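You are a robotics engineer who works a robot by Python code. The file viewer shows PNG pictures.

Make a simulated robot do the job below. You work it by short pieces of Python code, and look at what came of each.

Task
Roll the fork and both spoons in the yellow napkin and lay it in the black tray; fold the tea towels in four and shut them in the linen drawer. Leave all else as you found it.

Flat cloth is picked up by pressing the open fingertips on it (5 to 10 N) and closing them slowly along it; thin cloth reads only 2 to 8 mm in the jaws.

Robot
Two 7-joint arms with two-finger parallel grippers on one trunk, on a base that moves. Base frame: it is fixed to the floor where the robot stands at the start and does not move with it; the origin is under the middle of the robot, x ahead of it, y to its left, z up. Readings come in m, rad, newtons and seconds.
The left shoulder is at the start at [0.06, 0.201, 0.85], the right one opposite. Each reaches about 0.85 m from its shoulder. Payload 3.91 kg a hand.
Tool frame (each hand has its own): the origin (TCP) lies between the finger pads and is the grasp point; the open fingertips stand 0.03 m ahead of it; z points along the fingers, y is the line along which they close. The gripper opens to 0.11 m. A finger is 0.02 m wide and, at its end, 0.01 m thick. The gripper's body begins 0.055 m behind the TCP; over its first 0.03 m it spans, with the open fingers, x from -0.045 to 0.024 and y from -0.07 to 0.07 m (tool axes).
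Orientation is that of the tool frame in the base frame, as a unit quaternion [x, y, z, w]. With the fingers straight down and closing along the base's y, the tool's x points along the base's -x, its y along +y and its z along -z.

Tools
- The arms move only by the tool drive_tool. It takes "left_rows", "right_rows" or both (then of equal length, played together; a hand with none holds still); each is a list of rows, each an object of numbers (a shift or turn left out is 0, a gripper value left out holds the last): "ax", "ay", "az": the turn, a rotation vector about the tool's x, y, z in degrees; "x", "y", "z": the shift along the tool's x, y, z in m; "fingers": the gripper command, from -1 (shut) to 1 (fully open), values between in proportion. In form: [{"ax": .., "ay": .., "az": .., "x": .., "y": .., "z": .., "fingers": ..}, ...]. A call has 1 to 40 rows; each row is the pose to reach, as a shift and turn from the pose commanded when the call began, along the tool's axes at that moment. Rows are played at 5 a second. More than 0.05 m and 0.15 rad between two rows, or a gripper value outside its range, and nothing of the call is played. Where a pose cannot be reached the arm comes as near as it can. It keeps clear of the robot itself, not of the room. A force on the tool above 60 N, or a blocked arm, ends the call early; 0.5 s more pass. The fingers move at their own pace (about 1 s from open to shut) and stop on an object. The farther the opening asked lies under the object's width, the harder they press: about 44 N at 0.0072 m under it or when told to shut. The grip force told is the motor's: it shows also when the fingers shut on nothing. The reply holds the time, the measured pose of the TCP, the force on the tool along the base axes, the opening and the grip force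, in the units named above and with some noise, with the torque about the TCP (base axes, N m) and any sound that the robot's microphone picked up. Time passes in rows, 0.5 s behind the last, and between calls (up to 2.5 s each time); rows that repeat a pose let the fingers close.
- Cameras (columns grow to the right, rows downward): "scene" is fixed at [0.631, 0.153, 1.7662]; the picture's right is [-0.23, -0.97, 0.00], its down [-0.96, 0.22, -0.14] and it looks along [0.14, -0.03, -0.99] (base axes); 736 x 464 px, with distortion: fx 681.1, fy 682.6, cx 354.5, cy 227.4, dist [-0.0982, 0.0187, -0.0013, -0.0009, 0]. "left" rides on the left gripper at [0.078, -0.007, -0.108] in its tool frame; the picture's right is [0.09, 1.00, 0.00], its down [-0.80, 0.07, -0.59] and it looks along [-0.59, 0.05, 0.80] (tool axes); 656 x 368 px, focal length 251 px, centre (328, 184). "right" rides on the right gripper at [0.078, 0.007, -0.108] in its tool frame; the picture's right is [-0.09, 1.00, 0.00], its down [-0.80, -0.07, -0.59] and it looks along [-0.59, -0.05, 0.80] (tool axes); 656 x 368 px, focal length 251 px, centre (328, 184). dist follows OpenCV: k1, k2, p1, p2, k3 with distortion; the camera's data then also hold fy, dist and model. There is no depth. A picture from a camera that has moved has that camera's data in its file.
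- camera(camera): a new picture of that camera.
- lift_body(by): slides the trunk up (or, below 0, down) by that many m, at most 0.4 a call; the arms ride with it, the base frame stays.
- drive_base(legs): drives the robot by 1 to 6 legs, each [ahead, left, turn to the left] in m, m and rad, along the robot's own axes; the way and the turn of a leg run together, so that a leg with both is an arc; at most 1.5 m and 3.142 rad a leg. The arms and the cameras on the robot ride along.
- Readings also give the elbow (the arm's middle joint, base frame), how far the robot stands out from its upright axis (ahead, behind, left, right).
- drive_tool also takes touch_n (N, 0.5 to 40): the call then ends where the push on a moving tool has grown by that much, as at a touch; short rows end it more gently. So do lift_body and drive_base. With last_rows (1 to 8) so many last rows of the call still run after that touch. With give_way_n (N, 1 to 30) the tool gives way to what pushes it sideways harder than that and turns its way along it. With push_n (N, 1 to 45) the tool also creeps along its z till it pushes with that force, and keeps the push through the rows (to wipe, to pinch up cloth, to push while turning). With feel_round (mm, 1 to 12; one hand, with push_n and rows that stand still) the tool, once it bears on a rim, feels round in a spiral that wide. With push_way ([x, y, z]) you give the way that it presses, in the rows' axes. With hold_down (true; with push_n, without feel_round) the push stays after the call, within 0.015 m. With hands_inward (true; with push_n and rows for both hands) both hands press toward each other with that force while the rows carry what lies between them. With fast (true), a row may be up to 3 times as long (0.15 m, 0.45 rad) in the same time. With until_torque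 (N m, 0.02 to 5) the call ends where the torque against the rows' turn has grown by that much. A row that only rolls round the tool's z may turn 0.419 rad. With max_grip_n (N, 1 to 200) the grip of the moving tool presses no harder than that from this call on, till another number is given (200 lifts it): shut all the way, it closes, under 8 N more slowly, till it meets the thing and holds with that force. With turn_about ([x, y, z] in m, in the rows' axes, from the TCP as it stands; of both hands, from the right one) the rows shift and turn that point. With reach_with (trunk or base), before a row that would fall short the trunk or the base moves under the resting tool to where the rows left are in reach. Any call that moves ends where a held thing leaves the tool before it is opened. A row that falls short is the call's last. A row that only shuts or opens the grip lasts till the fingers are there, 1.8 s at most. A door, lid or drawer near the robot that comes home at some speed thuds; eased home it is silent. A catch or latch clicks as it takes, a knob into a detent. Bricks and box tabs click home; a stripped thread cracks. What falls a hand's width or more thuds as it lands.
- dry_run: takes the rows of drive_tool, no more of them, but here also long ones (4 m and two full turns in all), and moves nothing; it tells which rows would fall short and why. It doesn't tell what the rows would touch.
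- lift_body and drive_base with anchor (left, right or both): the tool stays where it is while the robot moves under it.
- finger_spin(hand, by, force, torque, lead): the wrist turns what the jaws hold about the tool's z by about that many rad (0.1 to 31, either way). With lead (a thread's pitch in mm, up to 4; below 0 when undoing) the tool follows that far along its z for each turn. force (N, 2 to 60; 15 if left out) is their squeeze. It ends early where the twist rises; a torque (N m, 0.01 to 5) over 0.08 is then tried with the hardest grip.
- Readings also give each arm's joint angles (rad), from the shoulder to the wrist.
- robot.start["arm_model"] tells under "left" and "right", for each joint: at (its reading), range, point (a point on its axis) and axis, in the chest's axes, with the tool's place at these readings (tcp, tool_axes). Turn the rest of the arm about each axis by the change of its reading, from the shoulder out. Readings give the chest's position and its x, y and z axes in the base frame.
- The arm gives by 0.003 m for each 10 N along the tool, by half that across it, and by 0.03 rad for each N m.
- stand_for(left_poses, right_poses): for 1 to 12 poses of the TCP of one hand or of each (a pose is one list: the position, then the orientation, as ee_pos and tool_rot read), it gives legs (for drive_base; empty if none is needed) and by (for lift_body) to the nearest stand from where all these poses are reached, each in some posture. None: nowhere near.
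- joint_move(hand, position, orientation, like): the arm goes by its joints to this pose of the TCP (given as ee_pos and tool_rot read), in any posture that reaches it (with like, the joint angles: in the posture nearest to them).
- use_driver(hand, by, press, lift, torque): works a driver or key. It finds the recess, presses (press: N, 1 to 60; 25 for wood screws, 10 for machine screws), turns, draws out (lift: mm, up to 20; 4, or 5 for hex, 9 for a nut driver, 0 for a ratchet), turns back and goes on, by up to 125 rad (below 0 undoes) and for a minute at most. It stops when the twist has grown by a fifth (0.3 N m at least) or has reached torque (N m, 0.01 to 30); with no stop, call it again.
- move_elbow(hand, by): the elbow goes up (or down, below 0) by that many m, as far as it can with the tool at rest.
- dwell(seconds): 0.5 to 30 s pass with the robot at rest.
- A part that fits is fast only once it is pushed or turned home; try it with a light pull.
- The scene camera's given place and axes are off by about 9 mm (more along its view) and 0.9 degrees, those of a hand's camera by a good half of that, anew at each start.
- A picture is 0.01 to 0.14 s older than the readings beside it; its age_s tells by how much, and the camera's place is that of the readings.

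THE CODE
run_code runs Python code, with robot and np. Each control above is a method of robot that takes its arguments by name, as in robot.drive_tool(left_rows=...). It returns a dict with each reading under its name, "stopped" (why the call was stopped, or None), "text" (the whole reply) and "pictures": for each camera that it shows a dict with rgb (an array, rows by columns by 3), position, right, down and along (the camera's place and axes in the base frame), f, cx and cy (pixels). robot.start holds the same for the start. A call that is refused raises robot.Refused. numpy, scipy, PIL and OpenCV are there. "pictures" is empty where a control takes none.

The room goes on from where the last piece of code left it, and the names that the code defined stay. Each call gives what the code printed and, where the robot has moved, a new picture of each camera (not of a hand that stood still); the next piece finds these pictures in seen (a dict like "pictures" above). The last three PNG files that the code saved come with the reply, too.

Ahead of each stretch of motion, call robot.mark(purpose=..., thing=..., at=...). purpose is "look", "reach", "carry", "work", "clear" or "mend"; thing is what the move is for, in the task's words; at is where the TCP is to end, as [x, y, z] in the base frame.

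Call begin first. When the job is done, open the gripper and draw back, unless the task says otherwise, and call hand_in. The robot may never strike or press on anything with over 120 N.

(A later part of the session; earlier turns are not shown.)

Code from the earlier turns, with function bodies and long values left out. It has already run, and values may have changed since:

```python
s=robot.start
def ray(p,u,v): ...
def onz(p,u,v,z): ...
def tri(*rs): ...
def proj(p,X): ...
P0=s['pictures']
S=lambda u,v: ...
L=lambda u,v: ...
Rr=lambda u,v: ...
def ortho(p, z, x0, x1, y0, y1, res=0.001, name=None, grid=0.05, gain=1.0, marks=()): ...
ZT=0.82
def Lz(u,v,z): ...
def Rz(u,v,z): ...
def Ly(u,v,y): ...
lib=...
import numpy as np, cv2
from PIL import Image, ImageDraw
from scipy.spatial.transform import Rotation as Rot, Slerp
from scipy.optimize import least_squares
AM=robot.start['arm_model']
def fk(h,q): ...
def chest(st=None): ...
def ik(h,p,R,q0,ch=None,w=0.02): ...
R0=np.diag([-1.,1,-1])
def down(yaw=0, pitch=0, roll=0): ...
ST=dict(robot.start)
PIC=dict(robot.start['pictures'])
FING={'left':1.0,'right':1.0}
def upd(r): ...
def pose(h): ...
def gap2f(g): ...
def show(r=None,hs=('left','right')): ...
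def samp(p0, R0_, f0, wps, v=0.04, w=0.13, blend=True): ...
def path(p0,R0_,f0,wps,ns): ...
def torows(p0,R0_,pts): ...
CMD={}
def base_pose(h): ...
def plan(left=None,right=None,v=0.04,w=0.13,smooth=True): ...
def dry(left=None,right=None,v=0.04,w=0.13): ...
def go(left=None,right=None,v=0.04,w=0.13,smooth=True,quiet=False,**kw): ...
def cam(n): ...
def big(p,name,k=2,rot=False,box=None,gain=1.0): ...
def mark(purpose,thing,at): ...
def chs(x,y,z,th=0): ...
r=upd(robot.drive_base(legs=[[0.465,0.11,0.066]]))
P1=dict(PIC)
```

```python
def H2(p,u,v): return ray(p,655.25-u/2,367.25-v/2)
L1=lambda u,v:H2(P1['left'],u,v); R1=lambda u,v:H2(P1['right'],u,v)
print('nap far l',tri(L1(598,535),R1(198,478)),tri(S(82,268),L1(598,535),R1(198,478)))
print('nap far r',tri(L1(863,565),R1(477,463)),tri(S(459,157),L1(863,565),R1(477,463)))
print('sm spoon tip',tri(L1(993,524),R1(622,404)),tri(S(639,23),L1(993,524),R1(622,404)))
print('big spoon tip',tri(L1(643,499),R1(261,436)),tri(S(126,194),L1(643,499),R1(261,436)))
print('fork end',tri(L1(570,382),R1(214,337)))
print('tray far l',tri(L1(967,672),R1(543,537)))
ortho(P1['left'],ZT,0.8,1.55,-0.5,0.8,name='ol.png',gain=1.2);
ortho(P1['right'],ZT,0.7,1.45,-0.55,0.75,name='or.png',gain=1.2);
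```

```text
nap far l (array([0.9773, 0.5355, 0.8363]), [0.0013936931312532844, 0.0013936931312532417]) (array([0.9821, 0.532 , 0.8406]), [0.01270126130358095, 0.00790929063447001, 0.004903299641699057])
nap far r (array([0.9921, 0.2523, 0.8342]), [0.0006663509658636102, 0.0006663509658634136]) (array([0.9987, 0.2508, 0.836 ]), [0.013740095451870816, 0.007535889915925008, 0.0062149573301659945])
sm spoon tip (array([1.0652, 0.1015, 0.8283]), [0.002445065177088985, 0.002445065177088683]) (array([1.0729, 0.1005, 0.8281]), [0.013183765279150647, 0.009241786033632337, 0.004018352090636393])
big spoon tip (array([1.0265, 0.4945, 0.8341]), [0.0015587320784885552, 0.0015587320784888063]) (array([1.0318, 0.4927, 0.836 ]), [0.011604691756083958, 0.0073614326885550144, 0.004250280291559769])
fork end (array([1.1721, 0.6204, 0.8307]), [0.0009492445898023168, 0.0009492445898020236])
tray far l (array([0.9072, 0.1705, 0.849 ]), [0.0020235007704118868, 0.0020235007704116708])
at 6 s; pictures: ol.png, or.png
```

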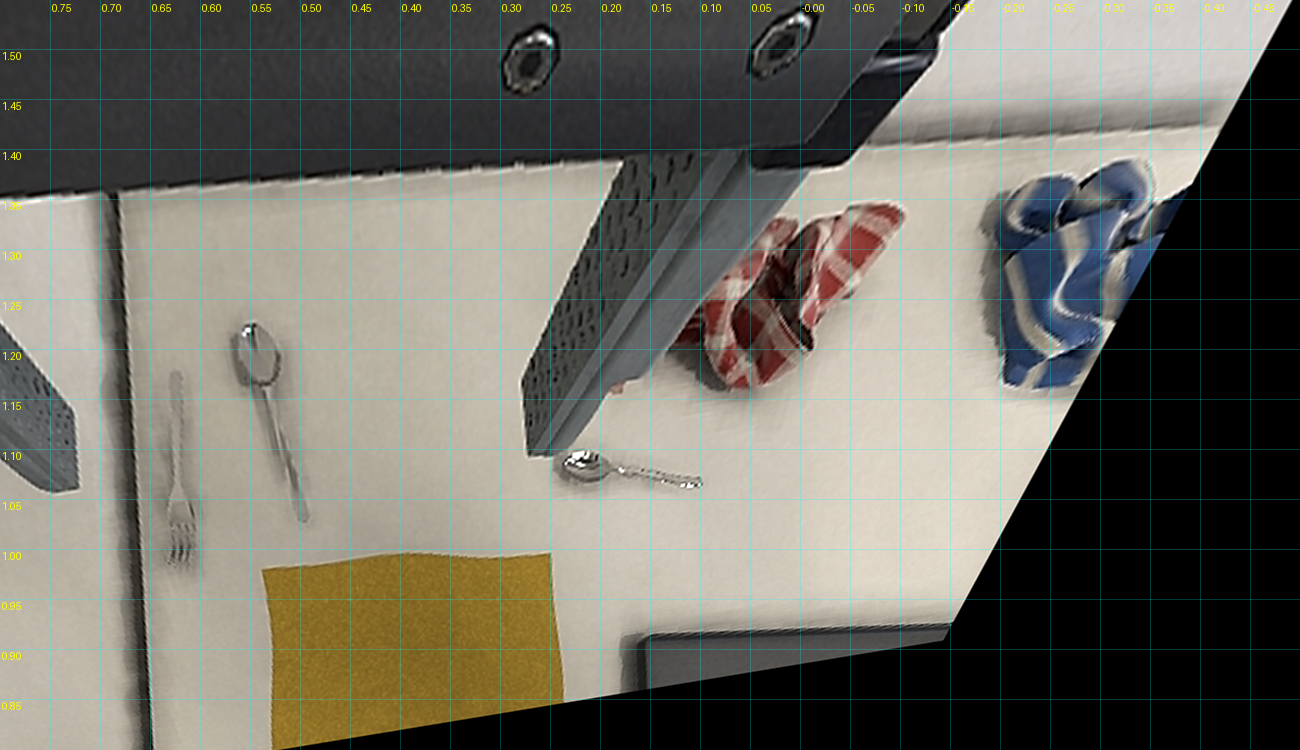

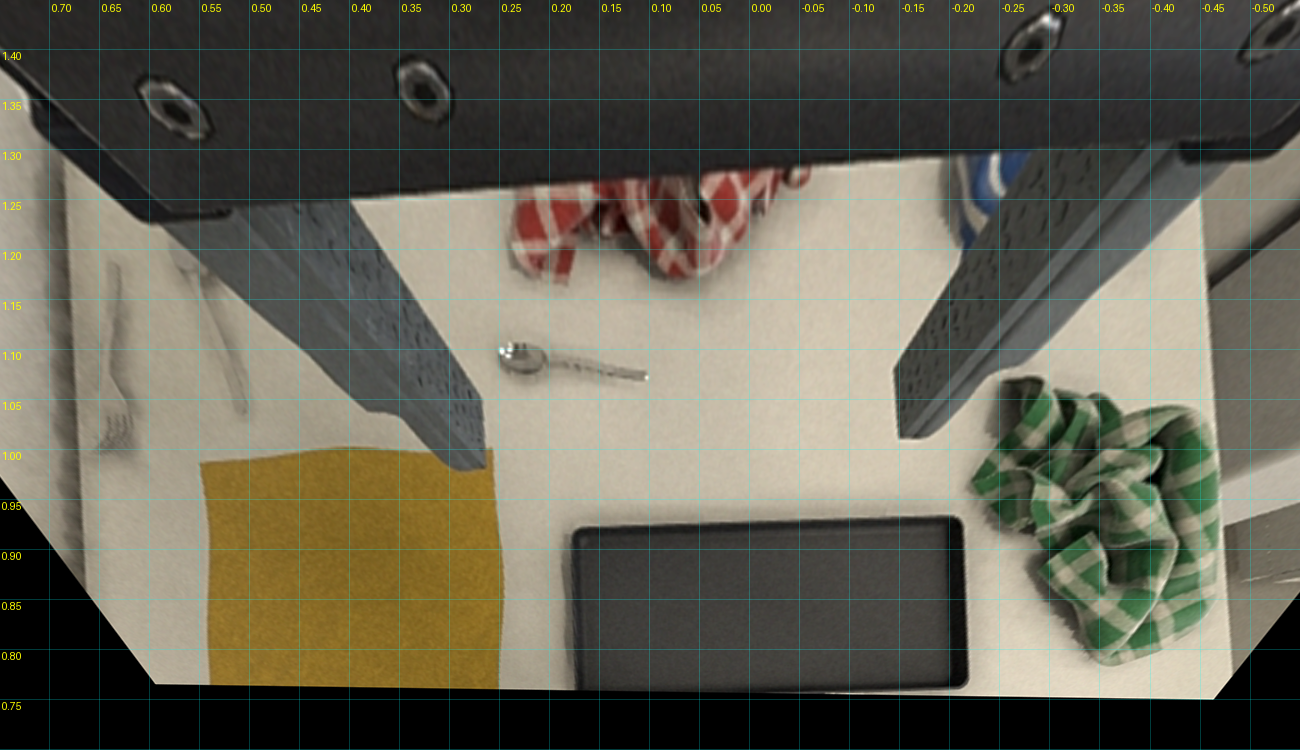

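```python
big(P1['scene'],'s.png',2,gain=1.6)
for z in (0.85,0.95): print('chest front',onz(P1['scene'],400,289,z),onz(P1['scene'],545,290,z),onz(P1['scene'],208,392,z))
qL=np.array(ST['left_joint angles']);qR=np.array(ST['right_joint angles'])
T=[('left',[1.12,0.523,0.86],down(17)),('left',[1.09,0.58,0.86],down(0)),('left',[0.95,0.39,0.865],down(-90)),('left',[0.95,0.39,0.865],down(90)),('left',[0.71,0.5,0.86],down(-90)),('left',[0.92,0.5,1.06],down(-90)),('left',[1.12,0.5,0.88],down(-90,0,0)),
('right',[1.08,0.18,0.86],down(82)),('right',[0.95,0.39,0.865],down(90)),('right',[0.71,0.28,0.86],down(90)),('right',[0.92,0.28,1.06],down(90)),('right',[1.12,0.28,0.88],down(90)),('right',[0.95,0.33,1.04],down(90))]
for b in [(0.465,0.1266,1.05,0.076),(0.485,0.19,1.05,0.076),(0.47,0.19,1.05,0.25)]:
    print(b)
    for h,p,R in T:
        q,e,a,pts=ik(h,p,R,qL if h=='left' else qR,chs(*b))
        print('  ',h,p,np.round(q,2),round(e,3),round(a,1),np.round(pts[3],2))
```

```text
chest front [0.6651 0.0822 0.85  ] [ 0.6183 -0.109   0.85  ] [0.5898 0.3621 0.85  ]
chest front [0.6613 0.09   0.95  ] [ 0.6197 -0.0804  0.95  ] [0.5943 0.3393 0.95  ]
(0.465, 0.1266, 1.05, 0.076)
   left [1.12, 0.523, 0.86] [ 0.21  1.31  0.01  0.33 -0.36  1.43  0.05] 0.0 0.0 [0.82 0.45 1.11]
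   left [1.09, 0.58, 0.86] [ 0.31  1.22  0.04  0.46 -0.38  1.37 -0.31] 0.0 0.0 [0.8  0.49 1.13]
   left [0.95, 0.39, 0.865] [ 0.27  0.77  0.34  1.63 -0.76  0.93 -1.15] 0.0 0.0 [0.72 0.49 1.26]
   left [0.95, 0.39, 0.865] [-0.31  0.8  -0.51  1.63  0.01  0.76  1.43] 0.0 0.0 [0.74 0.36 1.3 ]
   left [0.71, 0.5, 0.86] [ 0.64  0.25  0.07  2.31 -0.71  0.49 -1.6 ] 0.0 0.0 [0.56 0.5  1.34]
   left [0.92, 0.5, 1.06] [ 0.29  0.38  0.22  1.42 -0.44  1.35 -1.63] 0.0 0.0 [0.62 0.48 1.33]
   left [1.12, 0.5, 0.88] [ 0.2   1.25  0.17  0.43 -0.52  1.43 -1.73] 0.0 0.0 [0.81 0.45 1.13]
   right [1.08, 0.18, 0.86] [-0.25  1.29  0.25  0.82 -0.6   1.24 -0.76] 0.0 0.0 [ 0.85 -0.    1.17]
   right [0.95, 0.39, 0.865] [-0.66  1.49  0.26  0.64 -0.54  1.31 -0.56] 0.0 0.0 [0.79 0.13 1.15]
   right [0.71, 0.28, 0.86] [-0.7   1.02  0.41  1.86 -0.79  0.8   0.18] 0.0 0.0 [0.75 0.06 1.28]
   right [0.92, 0.28, 1.06] [-0.56  0.93  0.38  1.06 -0.53  1.49 -0.53] 0.0 0.0 [0.76 0.01 1.29]
   right [1.12, 0.28, 0.88] [-0.46  1.66  0.08  0.04 -0.39  1.53 -1.02] 0.014 4.2 [0.83 0.1  1.07]
   right [0.95, 0.33, 1.04] [-0.64  1.14  0.31  0.74 -0.52  1.56 -0.6 ] 0.0 0.0 [0.77 0.07 1.25]
(0.485, 0.19, 1.05, 0.076)
   left [1.12, 0.523, 0.86] [ 0.12  1.15 -0.01  0.74 -0.36  1.23  0.22] 0.0 0.0 [0.83 0.5  1.17]
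   left [1.09, 0.58, 0.86] [ 0.23  1.06  0.03  0.86 -0.4   1.18 -0.15] 0.0 0.0 [0.8  0.54 1.18]
   left [0.95, 0.39, 0.865] [ 0.16  0.77  0.35  1.73 -0.8   0.89 -0.96] 0.0 0.0 [0.75 0.53 1.27]
   left [0.95, 0.39, 0.865] [-0.49  0.82 -0.55  1.73  0.07  0.71  1.53] 0.0 0.0 [0.75 0.38 1.31]
   left [0.71, 0.5, 0.86] [ 0.43  0.23  0.03  2.49 -0.88  0.43 -1.23] 0.0 0.0 [0.59 0.54 1.35]
   left [0.92, 0.5, 1.06] [ 0.17  0.31  0.22  1.58 -0.43  1.31 -1.48] 0.0 0.0 [0.62 0.53 1.35]
   left [1.12, 0.5, 0.88] [ 0.17  1.12  0.25  0.77 -0.6   1.29 -1.52] 0.0 0.0 [0.82 0.51 1.17]
   right [1.08, 0.18, 0.86] [-0.12  1.13  0.28  1.1  -0.66  1.13 -0.74] 0.0 0.0 [0.86 0.   1.2 ]
   right [0.95, 0.39, 0.865] [-0.53  1.27  0.32  1.08 -0.65  1.14 -0.45] 0.0 0.0 [0.83 0.13 1.2 ]
   right [0.71, 0.28, 0.86] [-0.64  0.9   0.41  2.1  -0.86  0.7   0.27] 0.0 0.0 [0.76 0.09 1.3 ]
   right [0.92, 0.28, 1.06] [-0.44  0.74  0.42  1.35 -0.53  1.4  -0.53] 0.0 0.0 [0.76 0.01 1.32]
   right [1.12, 0.28, 0.88] [-0.34  1.42  0.21  0.49 -0.53  1.41 -0.97] 0.0 0.0 [0.87 0.11 1.14]
   right [0.95, 0.33, 1.04] [-0.51  0.93  0.38  1.12 -0.55  1.44 -0.55] 0.0 0.0 [0.79 0.07 1.29]
(0.47, 0.19, 1.05, 0.25)
   left [1.12, 0.523, 0.86] [-0.06  1.55  0.03  0.04 -0.38  1.56  0.12] 0.002 0.7 [0.81 0.47 1.06]
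   left [1.09, 0.58, 0.86] [ 0.04  1.36  0.05  0.37 -0.4   1.42 -0.21] 0.0 0.0 [0.79 0.52 1.11]
   left [0.95, 0.39, 0.865] [-0.02  0.95  0.39  1.51 -0.8   1.   -1.02] 0.0 0.0 [0.73 0.53 1.24]
   left [0.95, 0.39, 0.865] [-0.54  0.96 -0.43  1.51  0.01  0.82  1.58] 0.0 0.0 [0.72 0.39 1.28]
   left [0.71, 0.5, 0.86] [ 0.35  0.4   0.25  2.34 -0.92  0.57 -1.12] 0.0 0.0 [0.56 0.57 1.33]
   left [0.92, 0.5, 1.06] [ 0.06  0.54  0.38  1.38 -0.53  1.39 -1.41] 0.0 0.0 [0.62 0.55 1.32]
   left [1.12, 0.5, 0.88] [-0.11  1.53  0.05  0.05 -0.4   1.6  -1.72] 0.001 0.3 [0.81 0.45 1.08]
   right [1.08, 0.18, 0.86] [ 0.06  1.    0.25  1.23 -0.66  1.07 -0.73] 0.0 0.0 [0.87 0.   1.22]
   right [0.95, 0.39, 0.865] [-0.37  1.16  0.3   1.22 -0.66  1.08 -0.4 ] 0.0 0.0 [0.84 0.14 1.22]
   right [0.71, 0.28, 0.86] [-0.55  0.81  0.35  2.18 -0.87  0.66  0.32] 0.0 0.0 [0.77 0.1  1.31]
   right [0.92, 0.28, 1.06] [-0.3   0.61  0.36  1.45 -0.5   1.36 -0.53] 0.0 0.0 [0.77 0.02 1.33]
   right [1.12, 0.28, 0.88] [-0.14  1.25  0.23  0.73 -0.58  1.31 -0.9 ] 0.0 0.0 [0.88 0.09 1.17]
   right [0.95, 0.33, 1.04] [-0.36  0.8   0.35  1.24 -0.54  1.39 -0.52] 0.0 0.0 [0.8  0.06 1.3 ]
at 6 s; pictures: s.png
```

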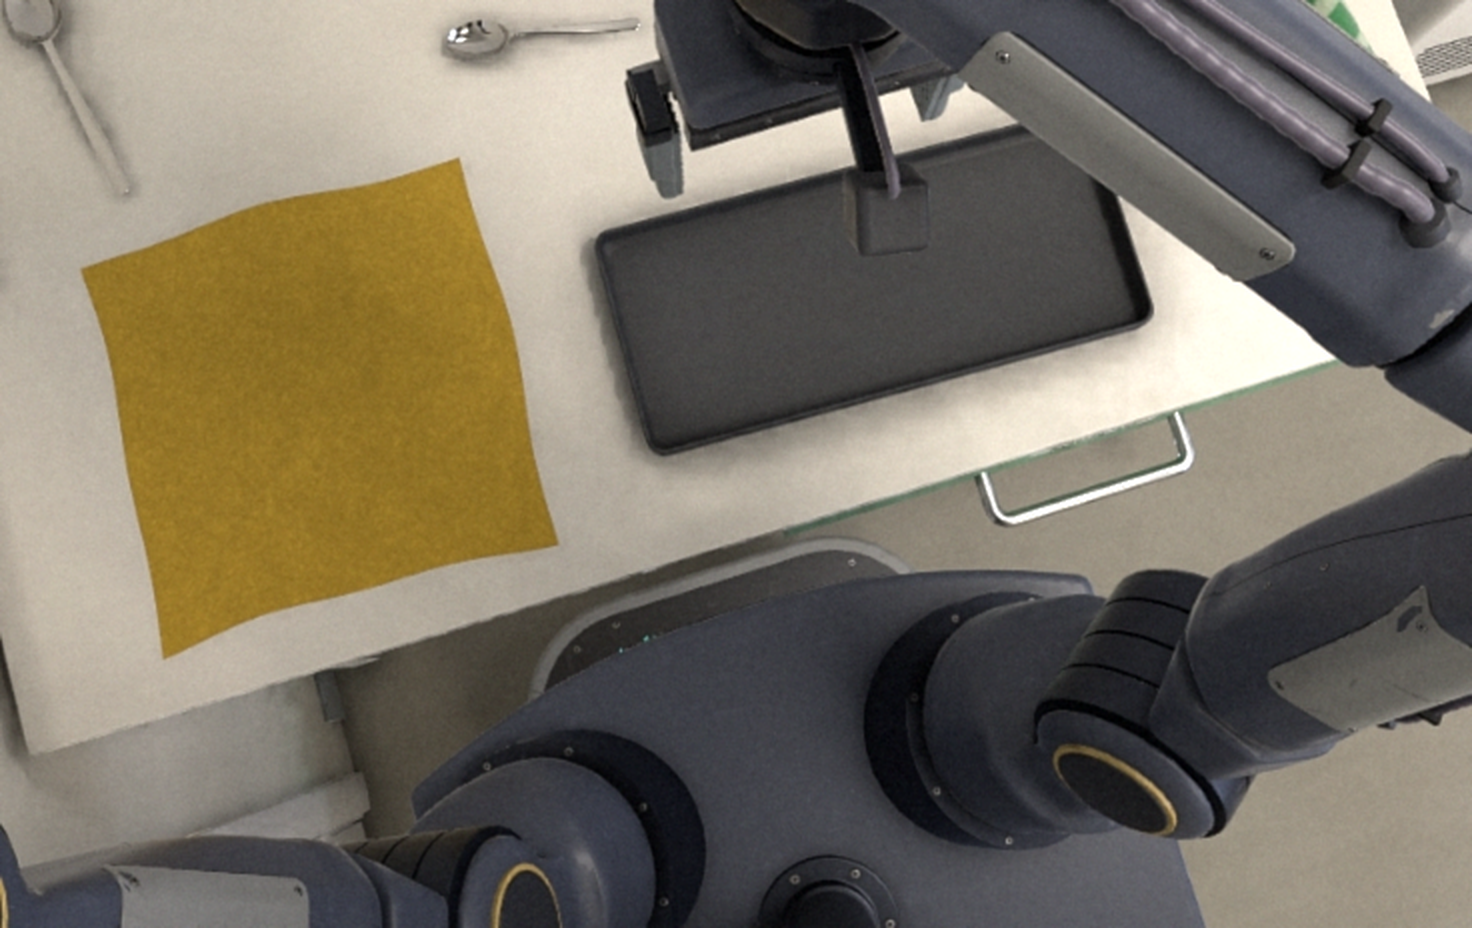

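```python
Lw=[([1.10,0.515,0.97],down(16),gap2f(0.05))]
Rw=[([1.07,0.165,0.97],down(82),gap2f(0.05))]
dry(Lw,Rw)
mark('reach','both spoons',[1.10,0.515,0.97])
r=go(Lw,Rw)
P2={n:cam(n) for n in('scene','left','right')}
big(P2['left'],'l.png',2,True);big(P2['right'],'r.png',2,True)
```

```text
11 rows: every row is in reach
stopped: None | t 9.3
   left joints allow a turn about the tool's z of: [3.142, -2.967] / right joints allow a turn about the tool's z of: [4.189, -2.269]
left p [1.1006, 0.5152, 0.9709] z [-0.  0. -1.] y [-0.27  0.96  0.  ] F [-0.2, -0.1, -0.1] gap 0.05 g 0.1 elb [0.794, 0.445, 1.193]
right p [1.0699, 0.1648, 0.9694] z [ 0. -0. -1.] y [-0.99  0.14 -0.  ] F [0.1, 0.1, 0.0] gap 0.05 g 0.0 elb [0.822, -0.023, 1.229]
at 9 s; pictures: scene, right, left, l.png, r.png
```

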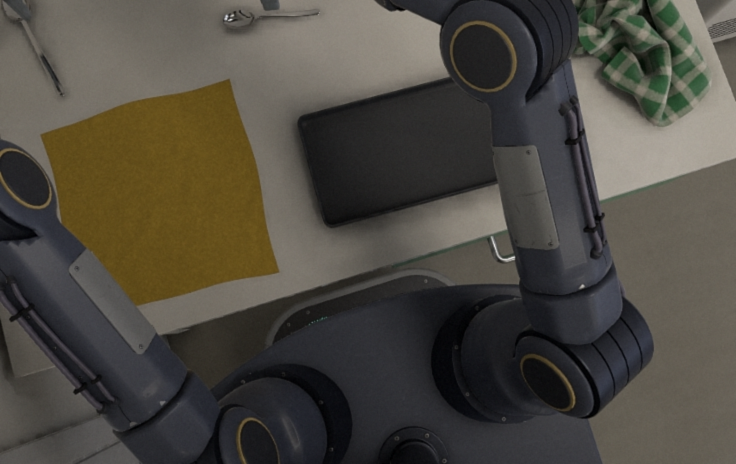

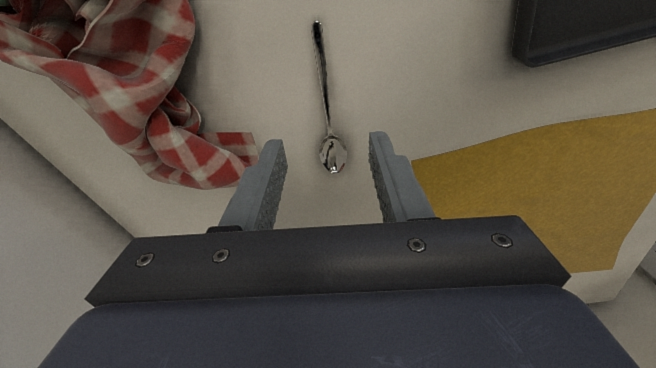

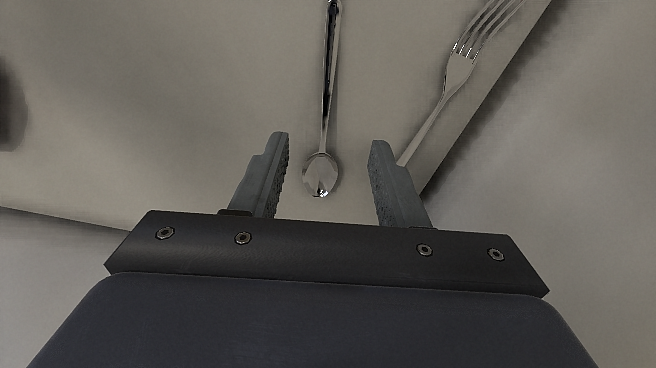

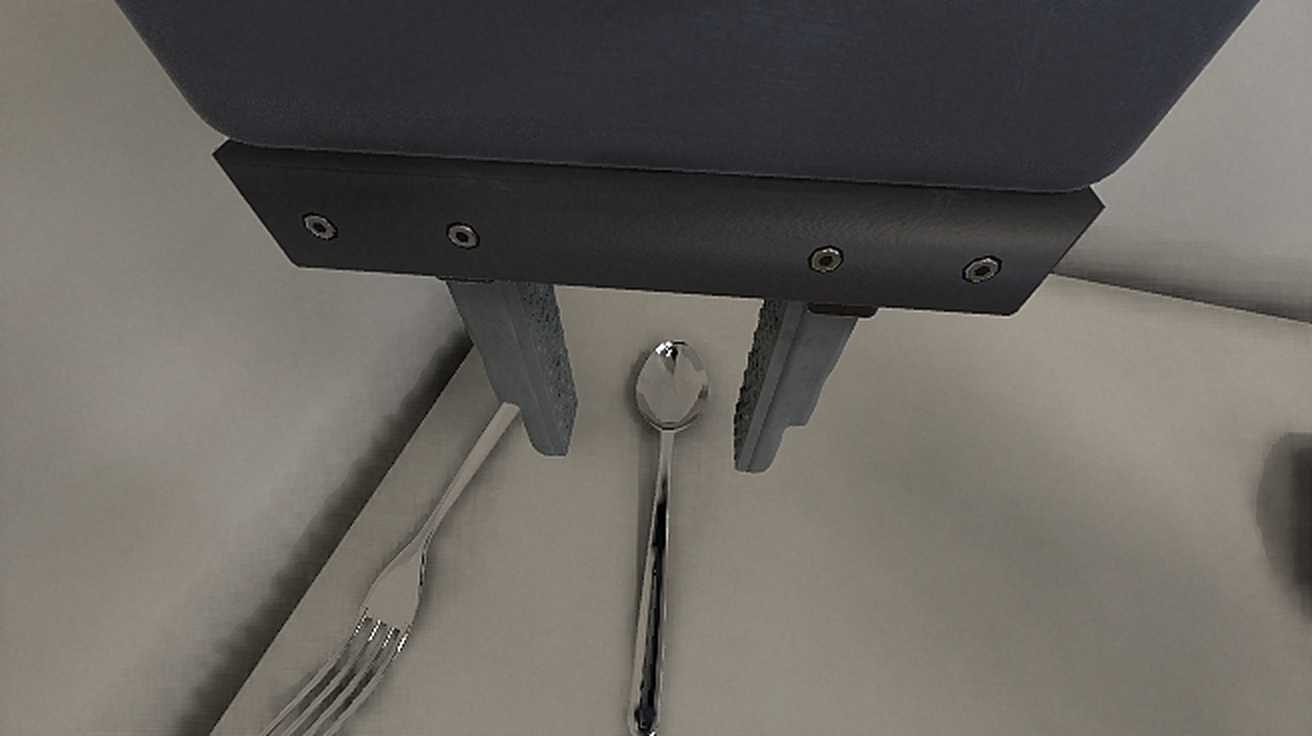

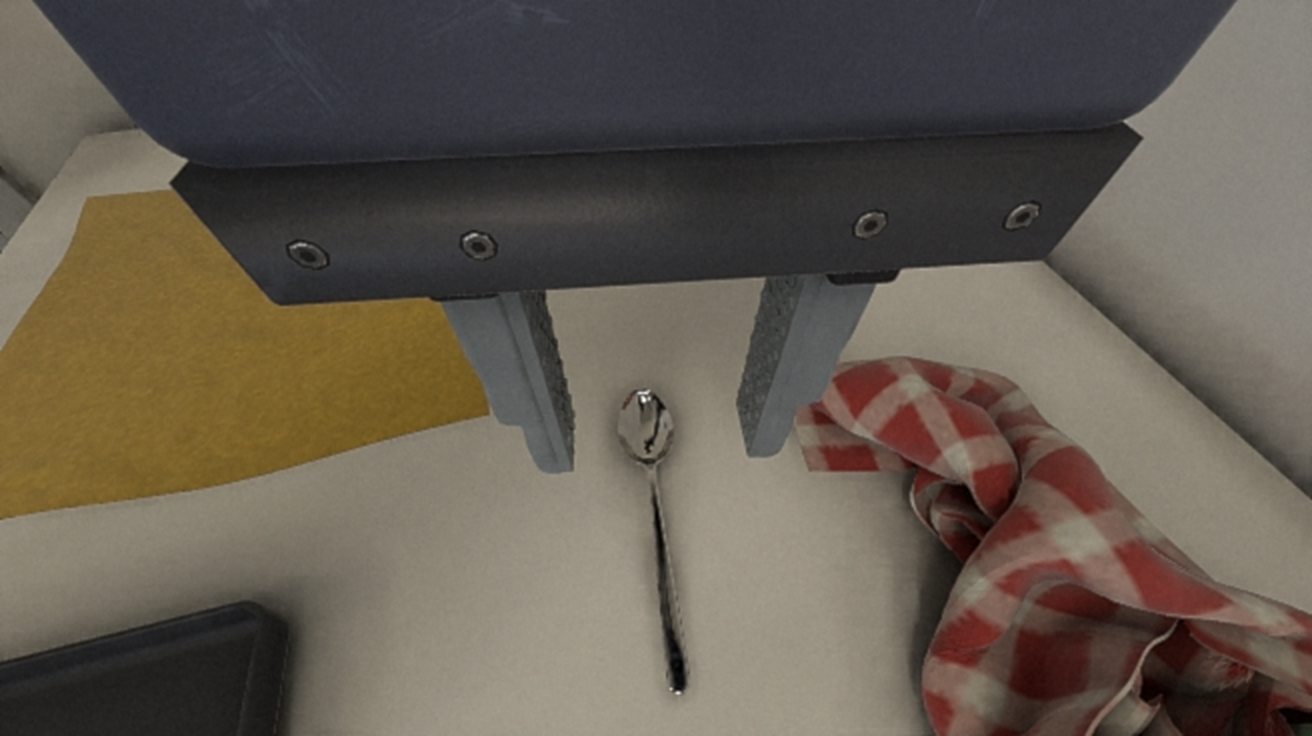

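```python
def h2(u,v): return (655.25-u/2,367.25-v/2)
def s2(u,v): return (u/2-.25,v/2-.25)
OBS=[] # (point, cam name, picture, uv)
def ob(pt,c,P,u,v): OBS.append((pt,c,P[c],s2(u,v) if c=='scene' else h2(u,v)))
for pt,uv in dict(nnr=(557,544),nnl=(163,659),nfl=(82,268),nfr=(459,157),tnl=(28,751),sst=(639,23),bst=(126,194),hl=(1003,520),hr=(1190,462),ssb=(443,41)).items(): ob(pt,'scene',P0,*uv)
ob('nnr','left',P0,739,302);ob('tnl','left',P0,322,318);ob('hl','left',P0,1030,435);ob('hr','left',P0,1186,437)
ob('hl','right',P0,627,305);ob('hr','right',P0,770,291)
ob('nfl','left',P1,598,535);ob('nfr','left',P1,863,565);ob('sst','left',P1,993,524);ob('bst','left',P1,643,499);ob('fe','left',P1,570,382);ob('bsb','left',P1,629,361);ob('ssb','left',P1,866,488);ob('rc','left',P1,901,442)
ob('nfl','right',P1,198,478);ob('nfr','right',P1,477,463);ob('sst','right',P1,622,404);ob('bst','right',P1,261,436);ob('fe','right',P1,214,337);ob('ssb','right',P1,497,390);ob('rc','right',P1,562,344)
ob('bsb','left',P2,674,340);ob('bst','left',P2,645,738)
ob('nnl','right',P2,87,198);ob('tnl','right',P2,84,138);ob('sst','right',P2,678,694);ob('ssb','right',P2,644,388);ob('rc','right',P2,808,470)
# finger tip corners, in tool frames at the start / now
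FO=[]
def fo(h,P,st_p,st_R,xyz,u,v): FO.append((h,P[h],st_p+st_R@np.array(xyz),h2(u,v)))
for h,a,b,c,d in(('right',(468,479),(848,448),(573,471),(748,456)),('left',(472,446),(836,478),(567,455),(735,470))):
    p=np.array(s[h+'_ee_pos']);R=Rot.from_quat(s[h+'_tool_rot']).as_matrix()
    fo(h,P0,p,R,(0.01,0.055,0.03),*a);fo(h,P0,p,R,(0.01,-0.055,0.03),*b)
    p,R=pose(h)
    fo(h,P2,p,R,(0.01,0.025,0.03),*c);fo(h,P2,p,R,(0.01,-0.025,0.03),*d)
p=np.array([0.8349,0.0678,1.2128]);R=Rot.from_quat([-0.038,0.999,-0.001,0]).as_matrix()
FO.append(('scene',P1['scene'],p+R@np.array([0.01,0.06,0.03]),s2(671,197)))
FO.append(('scene',P1['scene'],p+R@np.array([0.01,-0.06,0.03]),s2(931,120)))
def corr(p,x):
    A=np.stack([p['right'],p['down'],p['along']],1)
    B=A@Rot.from_rotvec(x[3:]).as_matrix()
    q=dict(p);q['position']=np.array(p['position'])+A@x[:3];q['right'],q['down'],q['along']=B.T
    return q
CN=['scene','left','right'];CAL={c:np.zeros(6) for c in CN}
def BA(zt=None,flat=('nnr','nnl','nfl','nfr','tnl')):
    names=sorted({o[0] for o in OBS})
    X0=[]
    for n in names:
        rs=[ray(o[2],*o[3]) for o in OBS if o[0]==n]
        X0.append(tri(*rs)[0] if len(rs)>1 else rs[0][0]+rs[0][1]*(0.83-rs[0][0][2])/rs[0][1][2])
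    def f(x):
        cal={c:x[6*i:6*i+6] for i,c in enumerate(CN)};X=dict(zip(names,x[19:].reshape(-1,3)));res=[]
        for n,c,p,uv in OBS: res+=list((proj(corr(p,cal[c]),X[n])[0][0]-uv)/(2.0 if n in('hl','hr','tnl','ssb') else 0.7))
        for c,p,Xw,uv in FO: res+=list((proj(corr(p,cal[c]),Xw)[0][0]-uv)/2.0)
        for c in CN:
            k=1 if c=='scene' else 0.55
            res+=list(cal[c][:3]/(0.007*k))+list(cal[c][3:]/(0.012*k))
        for n in flat: res.append((X[n][2]-x[18])/0.001)
        if zt: res.append((x[18]-zt)/0.0005)
        return np.array(res)
    r=least_squares(f,np.r_[np.zeros(18),0.83,np.ravel(X0)],loss='soft_l1',x_scale=0.01)
    for i,c in enumerate(CN): CAL[c]=r.x[6*i:6*i+6];print(c,np.round(CAL[c][:3]*1000,1),np.round(np.degrees(CAL[c][3:]),2))
    print('table',r.x[18],'cost',r.cost,'max',np.abs(r.fun).max())
    X=dict(zip(names,r.x[19:].reshape(-1,3)))
    for n in names: print(n,X[n])
    return X,r
PTS,rr=BA()
print(np.round(rr.fun,1))
def C(P,n): return corr(P[n],CAL[n])
```

```text
scene [-0.4 -0.4  4.7] [-0.91 -0.06  0.11]
left [1.1 0.4 1.2] [-0.28 -0.39 -0.2 ]
right [ 1.  -0.8  6.4] [-0.17  0.16  0.02]
table 0.8376811017613671 cost 11.962873883828944 max 2.6241937914523663
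bsb [1.1975 0.54   0.8662]
bst [1.028  0.4909 0.8369]
fe [1.1728 0.6167 0.8337]
hl [ 0.6634 -0.0817  0.7237]
hr [ 0.6721 -0.2374  0.7262]
nfl [0.9802 0.5319 0.8378]
nfr [0.9948 0.2512 0.8379]
nnl [0.6973 0.5225 0.8374]
nnr [0.7129 0.2417 0.8377]
rc [1.1582 0.1856 0.8261]
ssb [1.0809 0.244  0.845 ]
sst [1.0644 0.104  0.8372]
tnl [0.6561 0.6258 0.8376]
[ 0.1 -0.1 -0.1 -0.2 -0.7  0.7  0.2  0.9  0.7 -0.1  0.8  0.  -0.  -0.7
 -0.8 -0.2 -0.1 -0.1  0.1 -0.1  0.2 -0.1  0.5  0.1 -0.9  0.2 -0.1 -0.2
 -0.1 -0.6  0.1  0.  -0.7  0.3  0.5  0.2  0.3  0.5 -0.6 -0.2  0.1 -0.3
 -0.1  0.1  0.3  0.3 -0.6 -0.6 -0.6 -0.1 -0.5  0.9  0.8  0.1 -0.1 -0.4
 -0.1  0.3 -0.   0.2  2.6 -1.4  0.  -0.   0.3 -0.   0.2  0.1 -0.1  0.6
  0.1 -0.1  0.3 -0.1 -0.6  0.1 -0.5 -0.2  0.3 -0.3 -0.2  0.3  0.7  0.
  0.1 -0.4 -0.   0.1 -0.5 -0.1  0.1  0.2  0.1 -0.2 -0.6 -0.4 -0.1 -0.1
  0.7 -1.3 -0.1  0.2  0.3  0.1  0.3 -0.7 -1.  -0.5  0.3 -0.2  1.7 -0.5
  0.4  0.   0.1 -0.3  0.1  0.2 -0.1]
at 9 s; pictures: none, as the robot has not moved
```

```python
ZT=0.837
ortho(C(P2,'left'),ZT+.004,0.97,1.27,0.40,0.72,res=0.0004,name='ol.png',gain=1.5,grid=0.02);
ortho(C(P2,'right'),ZT+.004,0.95,1.25,0.02,0.34,res=0.0004,name='or.png',gain=1.3,grid=0.02);
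```

```text
at 9 s; pictures: ol.png, or.png
```

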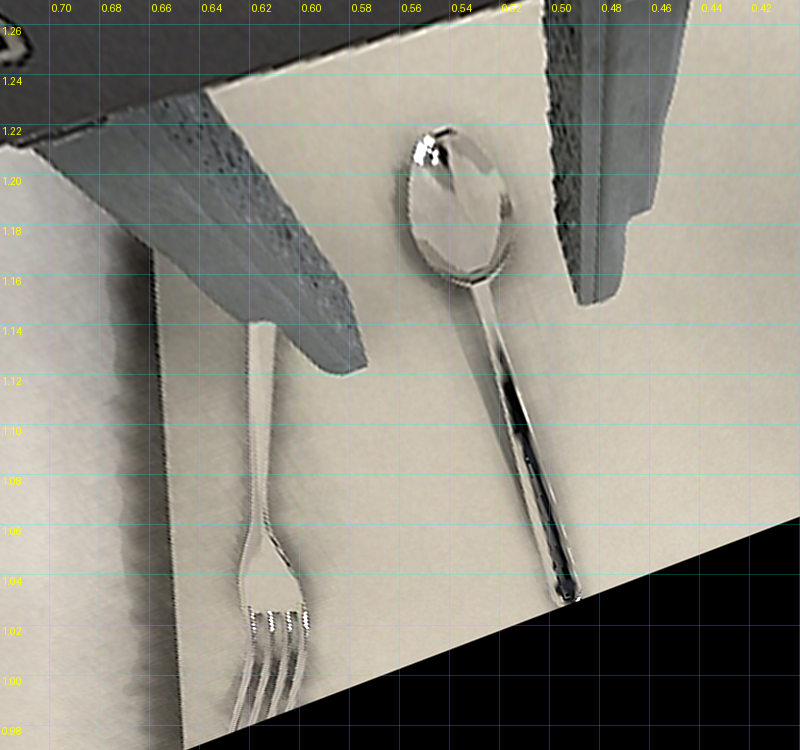

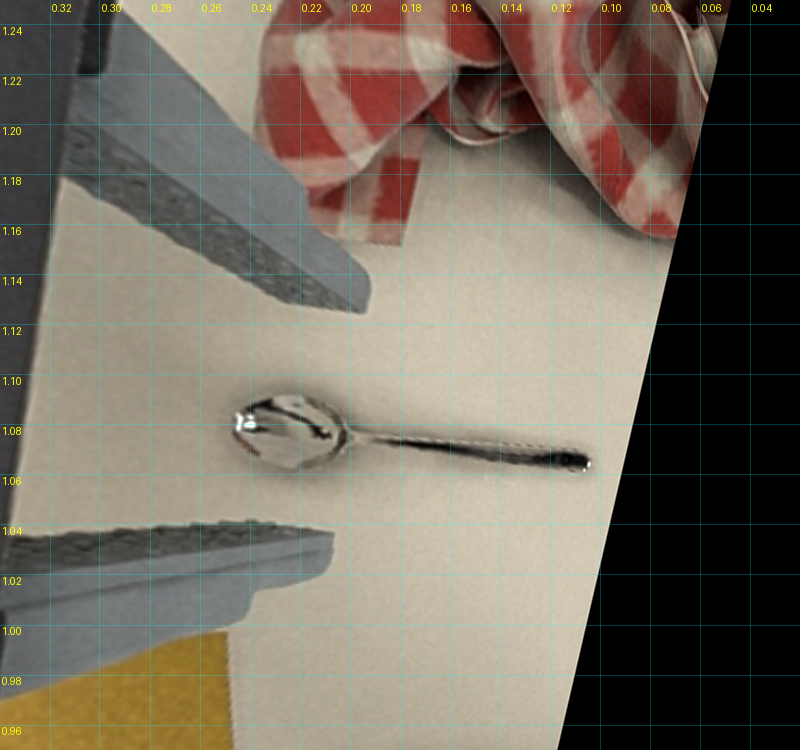

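```python
mark('reach','both spoons',[1.115,0.515,0.868])
g=gap2f(0.035)
r=go([([1.115,0.515,0.883],down(15),g)],[([1.072,0.172,0.883],down(83),g)],v=0.03)
r=go([([1.115,0.515,0.860],None,g,8)],[([1.072,0.172,0.860],None,g,8)],touch_n=3)
print(r['text'])
```

```text
stopped: None | t 10.4
   left joints allow a turn about the tool's z of: [3.142, -2.967] / right joints allow a turn about the tool's z of: [4.189, -2.269]
left p [1.1151, 0.5155, 0.8842] z [-0. -0. -1.] y [-0.26  0.97 -0.  ] F [-0.2, -0.1, -0.1] gap 0.035 g 0.0 elb [0.812, 0.447, 1.145]
right p [1.0717, 0.1718, 0.8825] z [-0. -0. -1.] y [-0.99  0.13 -0.  ] F [-0.1, 0.1, 0.0] gap 0.035 g 0.1 elb [0.84, -0.014, 1.193]
stopped: stopped in row 6 (right hand): the force on the tool changed by as much as was asked; the commanded pose now lies on the row's line, as far along as the tool got | t 12.2
   left joints allow a turn about the tool's z of: [3.142, -2.967] / right joints allow a turn about the tool's z of: [4.189, -2.269] / stopped in row 6 (right hand): the force on the tool changed by as much as was asked; the commanded pose now lies on the row's line, as far along as the tool got
left p [1.1158, 0.5156, 0.8708] z [-0. -0. -1.] y [-0.26  0.97 -0.  ] F [-0.3, -0.1, -0.2] gap 0.035 g 0.0 elb [0.814, 0.447, 1.139]
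right p [1.0718, 0.1723, 0.87] z [-0. -0. -1.] y [-0.99  0.13  0.  ] F [0.0, 0.0, 0.0] gap 0.035 g 0.2 elb [0.843, -0.012, 1.188]
clock: 12.2
left_ee_pos: [1.1158, 0.5156, 0.8708]
left_tool_rot: [-0.13, 0.992, -0.001, -0.001]
left_ft_force: [-0.3, -0.1, -0.2]
left_wrist_torque: [0.02, -0.02, -0.01]
left_finger_gap: 0.035
left_grasp_force: 0.0
left_joint angles: [0.18, 1.225, -0.056, 0.478, -0.295, 1.375, 0.037]
left_elbow: [0.814, 0.447, 1.139]
right_ee_pos: [1.0718, 0.1723, 0.87]
right_tool_rot: [-0.661, 0.751, 0.0, -0.002]
right_ft_force: [0.0, 0.0, 0.0]
right_wrist_torque: [0.0, 0.0, 0.01]
right_finger_gap: 0.035
right_grasp_force: 0.2
right_joint angles: [-0.255, 1.218, 0.223, 0.916, -0.583, 1.21, -0.759]
right_elbow: [0.843, -0.012, 1.188]
left joints allow a turn about the tool's z of: [3.142, -2.967]
right joints allow a turn about the tool's z of: [4.189, -2.269]
trunk travel left (down, up): [-0.495, 0.095]
robot x, y, heading: [0.4611, 0.1254, 0.076]
stands out: [0.73, 0.29, 0.4, 0.29]
chest position: [0.4675, 0.1274, 1.0502]
chest axes: [[0.9972, 0.0744, -0.0031], [-0.0744, 0.9972, -0.0008], [0.0031, 0.001, 1.0]]
stopped in row 6 (right hand): the force on the tool changed by as much as was asked; the commanded pose now lies on the row's line, as far along as the tool got
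at 12 s; pictures: scene, right, left
```

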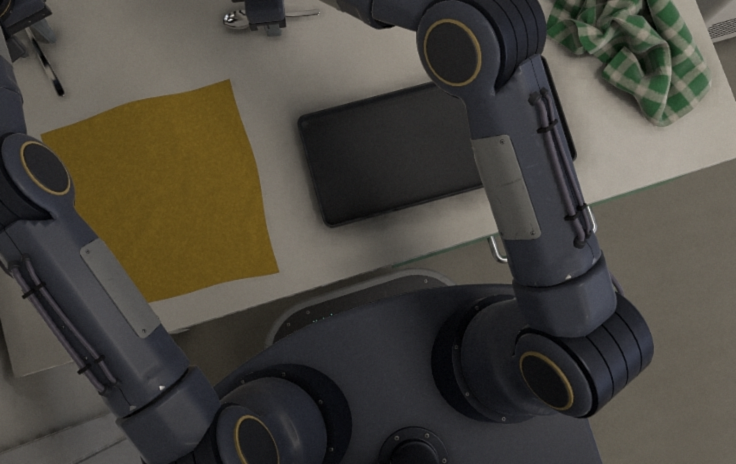

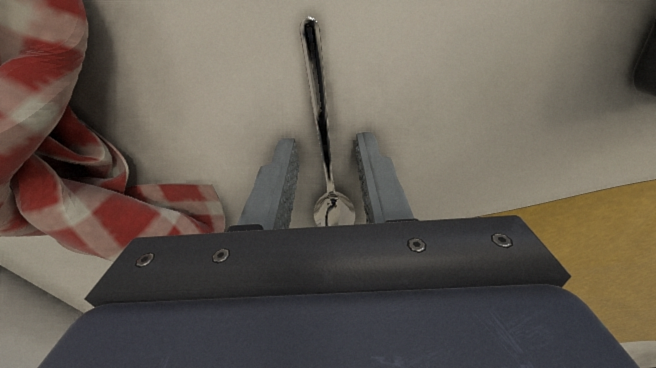

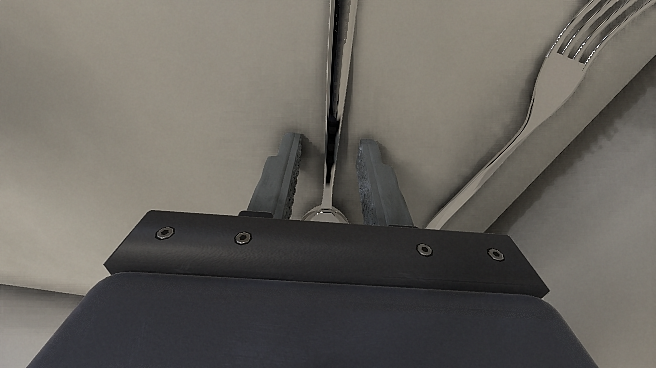

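```python
ZT=0.8395; ZC=0.8695
PTS,rr=BA(zt=ZT)
mark('reach','both spoons',[1.115,0.515,0.87])
r=go([(None,None,-1,1)],[(None,None,-1,1)],max_grip_n=30)
mark('carry','big spoon',[0.945,0.392,0.895])
r=go([([1.11,0.513,0.915],None,-1),([0.96,0.40,0.925],down(88),-1),([0.945,0.392,0.895],down(93),-1)],
     [([1.072,0.172,0.915],None,-1),([1.06,0.10,0.93],down(88),-1),([1.055,0.09,0.93],down(90),-1)],v=0.03)
P3={n:cam(n) for n in('scene','left','right')}
ortho(C(P3,'scene'),ZT,0.65,1.2,0.1,0.65,res=0.0007,name='o.png',gain=1.5);
```

```text
scene [-0.4  0.3  3.8] [-0.86 -0.06  0.12]
left [1.2 0.5 0.6] [-0.33 -0.42 -0.2 ]
right [ 0.8 -0.8  5.8] [-0.25  0.21  0.04]
table 0.8394078797406471 cost 12.295087762610546 max 2.357716946761944
bsb [1.1988 0.5403 0.8652]
bst [1.0279 0.4908 0.8384]
fe [1.1721 0.616  0.8361]
hl [ 0.6633 -0.0815  0.725 ]
hr [ 0.672  -0.2372  0.7275]
nfl [0.9801 0.5316 0.8395]
nfr [0.9947 0.2512 0.8396]
nnl [0.6974 0.5223 0.8389]
nnr [0.7127 0.2417 0.8393]
rc [1.158  0.1854 0.8271]
ssb [1.0809 0.244  0.846 ]
sst [1.0644 0.104  0.8384]
tnl [0.6561 0.6253 0.8393]
stopped: None | t 14.4
   left joints allow a turn about the tool's z of: [3.142, -2.967] / right joints allow a turn about the tool's z of: [4.189, -2.269]
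left p [1.1158, 0.5158, 0.8712] z [-0.01 -0.   -1.  ] y [-0.26  0.97  0.  ] F [0.0, -0.2, -0.2] gap 0.0065 g 35.9 elb [0.815, 0.447, 1.138]
right p [1.0721, 0.1723, 0.8701] z [-0.01 -0.   -1.  ] y [-0.99  0.13  0.01] F [-0.1, 0.1, 0.1] gap 0.0053 g 26.1 elb [0.843, -0.012, 1.187]
stopped: None | t 18.2
   left joints allow a turn about the tool's z of: [5.236, -2.269] / right joints allow a turn about the tool's z of: [4.712, -2.269]
left p [0.9452, 0.3915, 0.8948] z [-0. -0. -1.] y [-1.   -0.05  0.  ] F [-0.1, -0.2, -0.5] gap 0.0065 g 36.3 elb [0.715, 0.383, 1.314]
right p [1.0553, 0.0892, 0.9295] z [ 0.  0. -1.] y [-1.  0. -0.] F [0.3, -0.1, -0.3] gap 0.0053 g 26.4 elb [0.815, -0.082, 1.246]
at 18 s; pictures: scene, right, left, o.png
```

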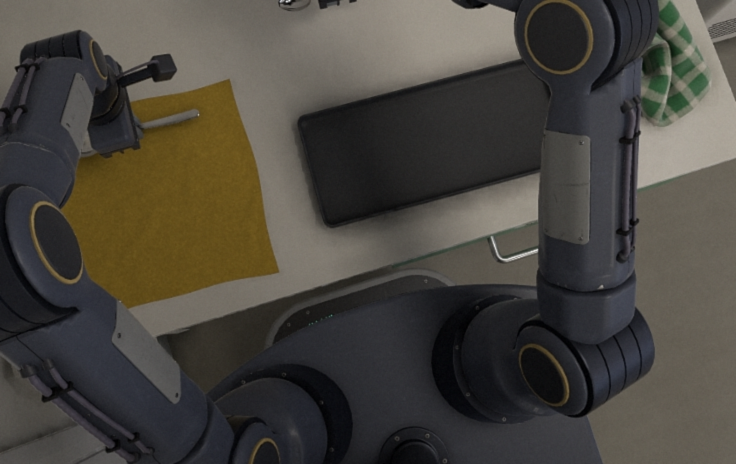

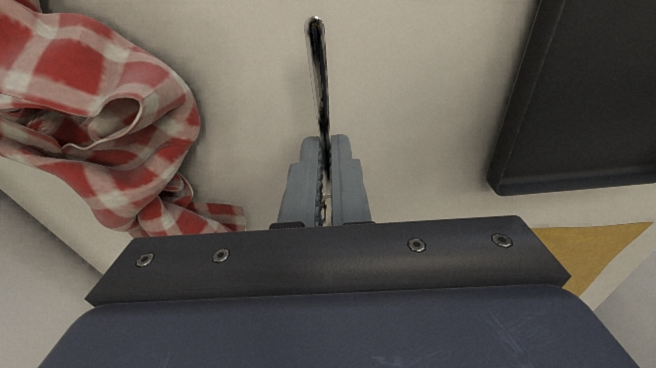

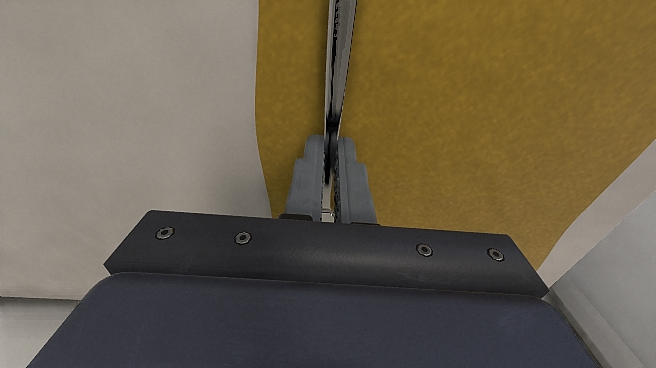

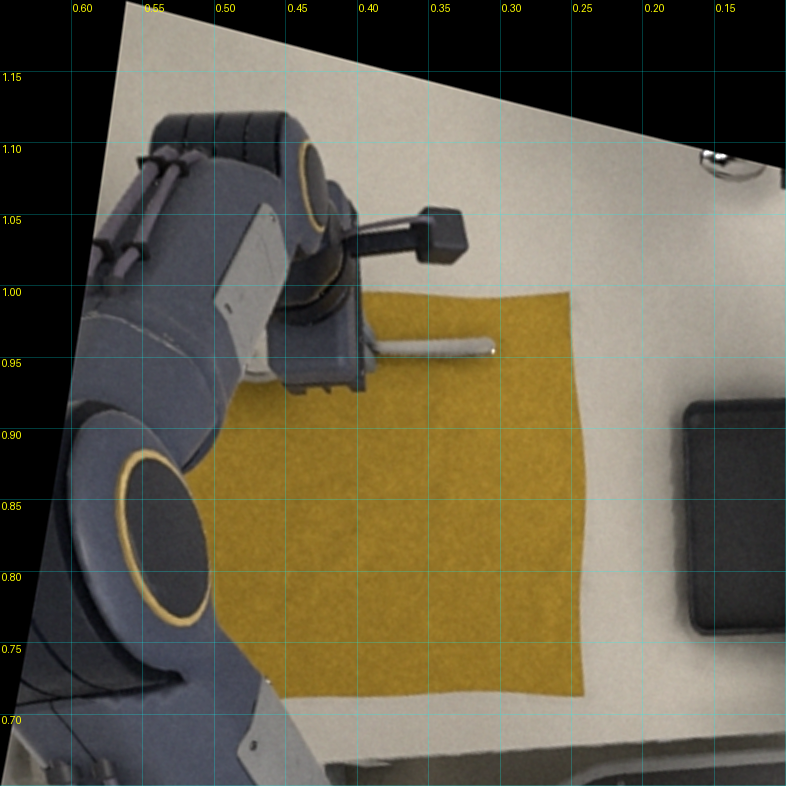

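```python
mark('carry','big spoon',[0.947,0.387,0.874])
r=go([([0.947,0.387,0.874],None,-1,3),(None,None,gap2f(0.025),2)],quiet=True)
show(r,('left',))
mark('reach','fork',[1.08,0.575,0.93])
Lw=[([0.947,0.39,0.92],None,gap2f(0.03)),([1.03,0.53,0.95],down(25),gap2f(0.08)),([1.08,0.575,0.93],down(0),gap2f(0.095))]
r=go(Lw)
P4={n:cam(n) for n in('scene','left')}
ortho(C(P4,'scene'),ZT,0.85,1.1,0.2,0.6,res=0.0005,name='o.png',gain=1.5,grid=0.02);
ortho(C(P4,'left'),ZT+.004,0.97,1.27,0.46,0.74,res=0.0004,name='ol.png',gain=1.5,grid=0.02);
```

```text
stopped: None | t 20.0
   left joints allow a turn about the tool's z of: [5.236, -2.269]
left p [0.9466, 0.3863, 0.8733] z [-0.  0. -1.] y [-1.   -0.05  0.  ] F [-0.2, 0.1, -0.3] gap 0.0245 g 0.1 elb [0.727, 0.379, 1.304]
stopped: None | t 24.0
   left joints allow a turn about the tool's z of: [2.793, -3.491]
left p [1.0802, 0.5753, 0.9296] z [ 0.  0. -1.] y [-0.  1.  0.] F [-0.1, -0.1, -0.2] gap 0.0955 g 0.1 elb [0.782, 0.479, 1.184]
at 24 s; pictures: scene, left, o.png, ol.png
```

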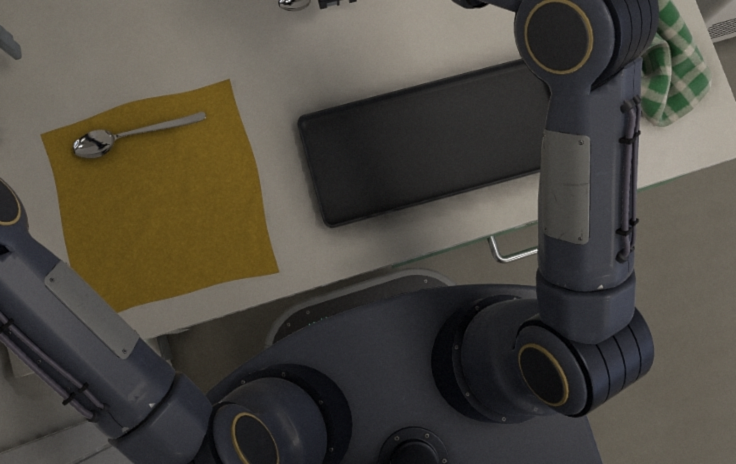

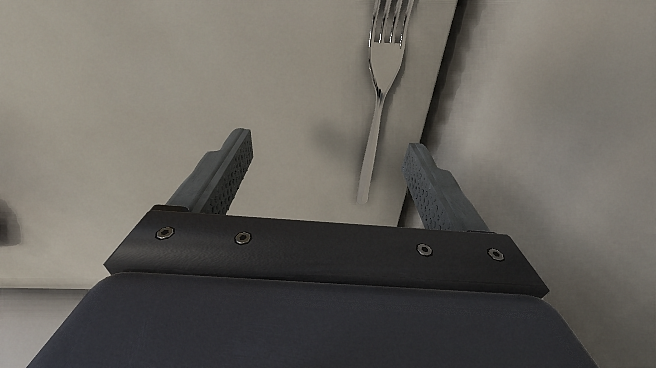

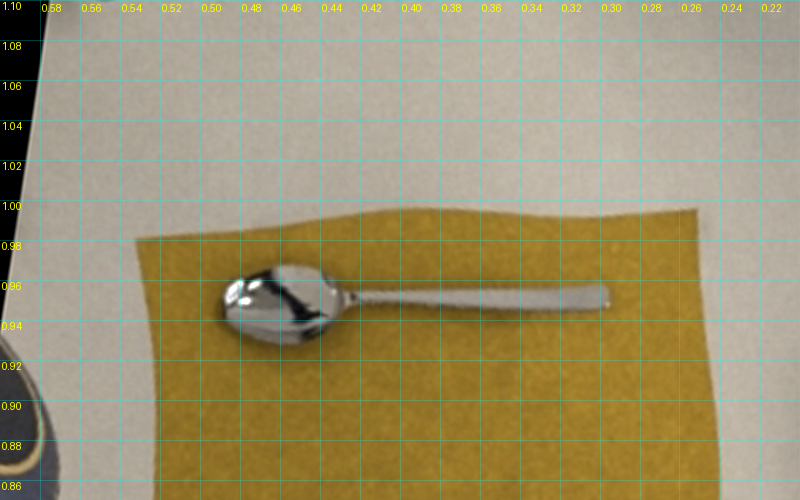

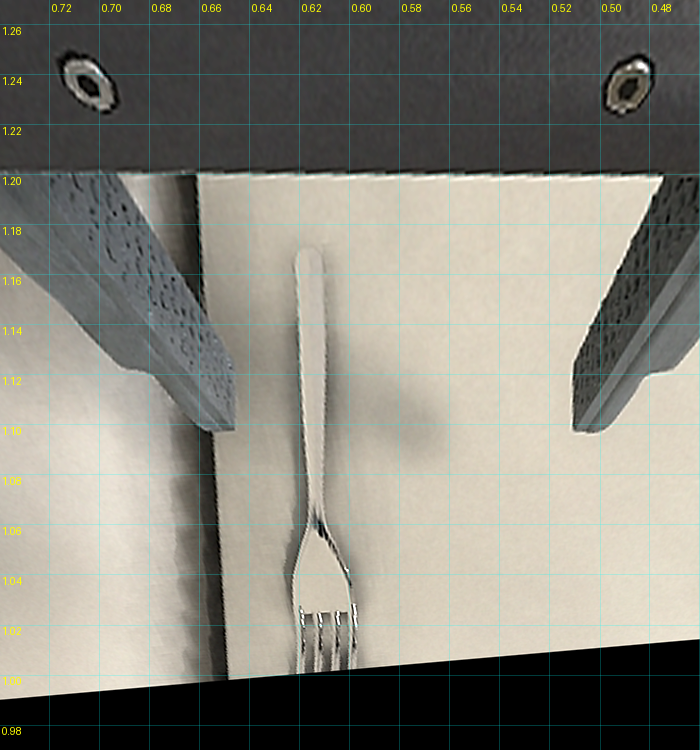

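```python
Lw=[([1.078,0.584,0.90],down(1),gap2f(0.087)),([1.078,0.584,0.8712],down(1),gap2f(0.087),3)]
Rw=[([0.96,0.36,0.925],down(87),-1),([0.943,0.398,0.895],down(87),-1)]
dry(Lw,Rw)
mark('carry','small spoon',[0.943,0.398,0.895])
r=go(Lw,Rw,v=0.035)
```

```text
11 rows: every row is in reach
stopped: None | t 27.6
   left joints allow a turn about the tool's z of: [2.793, -3.491] / right joints allow a turn about the tool's z of: [3.665, -2.618]
left p [1.0776, 0.5842, 0.8709] z [-0.    0.01 -1.  ] y [-0.02  1.    0.01] F [-0.2, 0.1, -0.4] gap 0.0885 g 0.2 elb [0.789, 0.486, 1.16]
right p [0.9426, 0.3971, 0.8961] z [ 0.    0.01 -1.  ] y [-1.    0.05 -0.  ] F [0.0, 0.0, -0.5] gap 0.0053 g 26.2 elb [0.782, 0.133, 1.17]
at 28 s; pictures: scene, right, left
```

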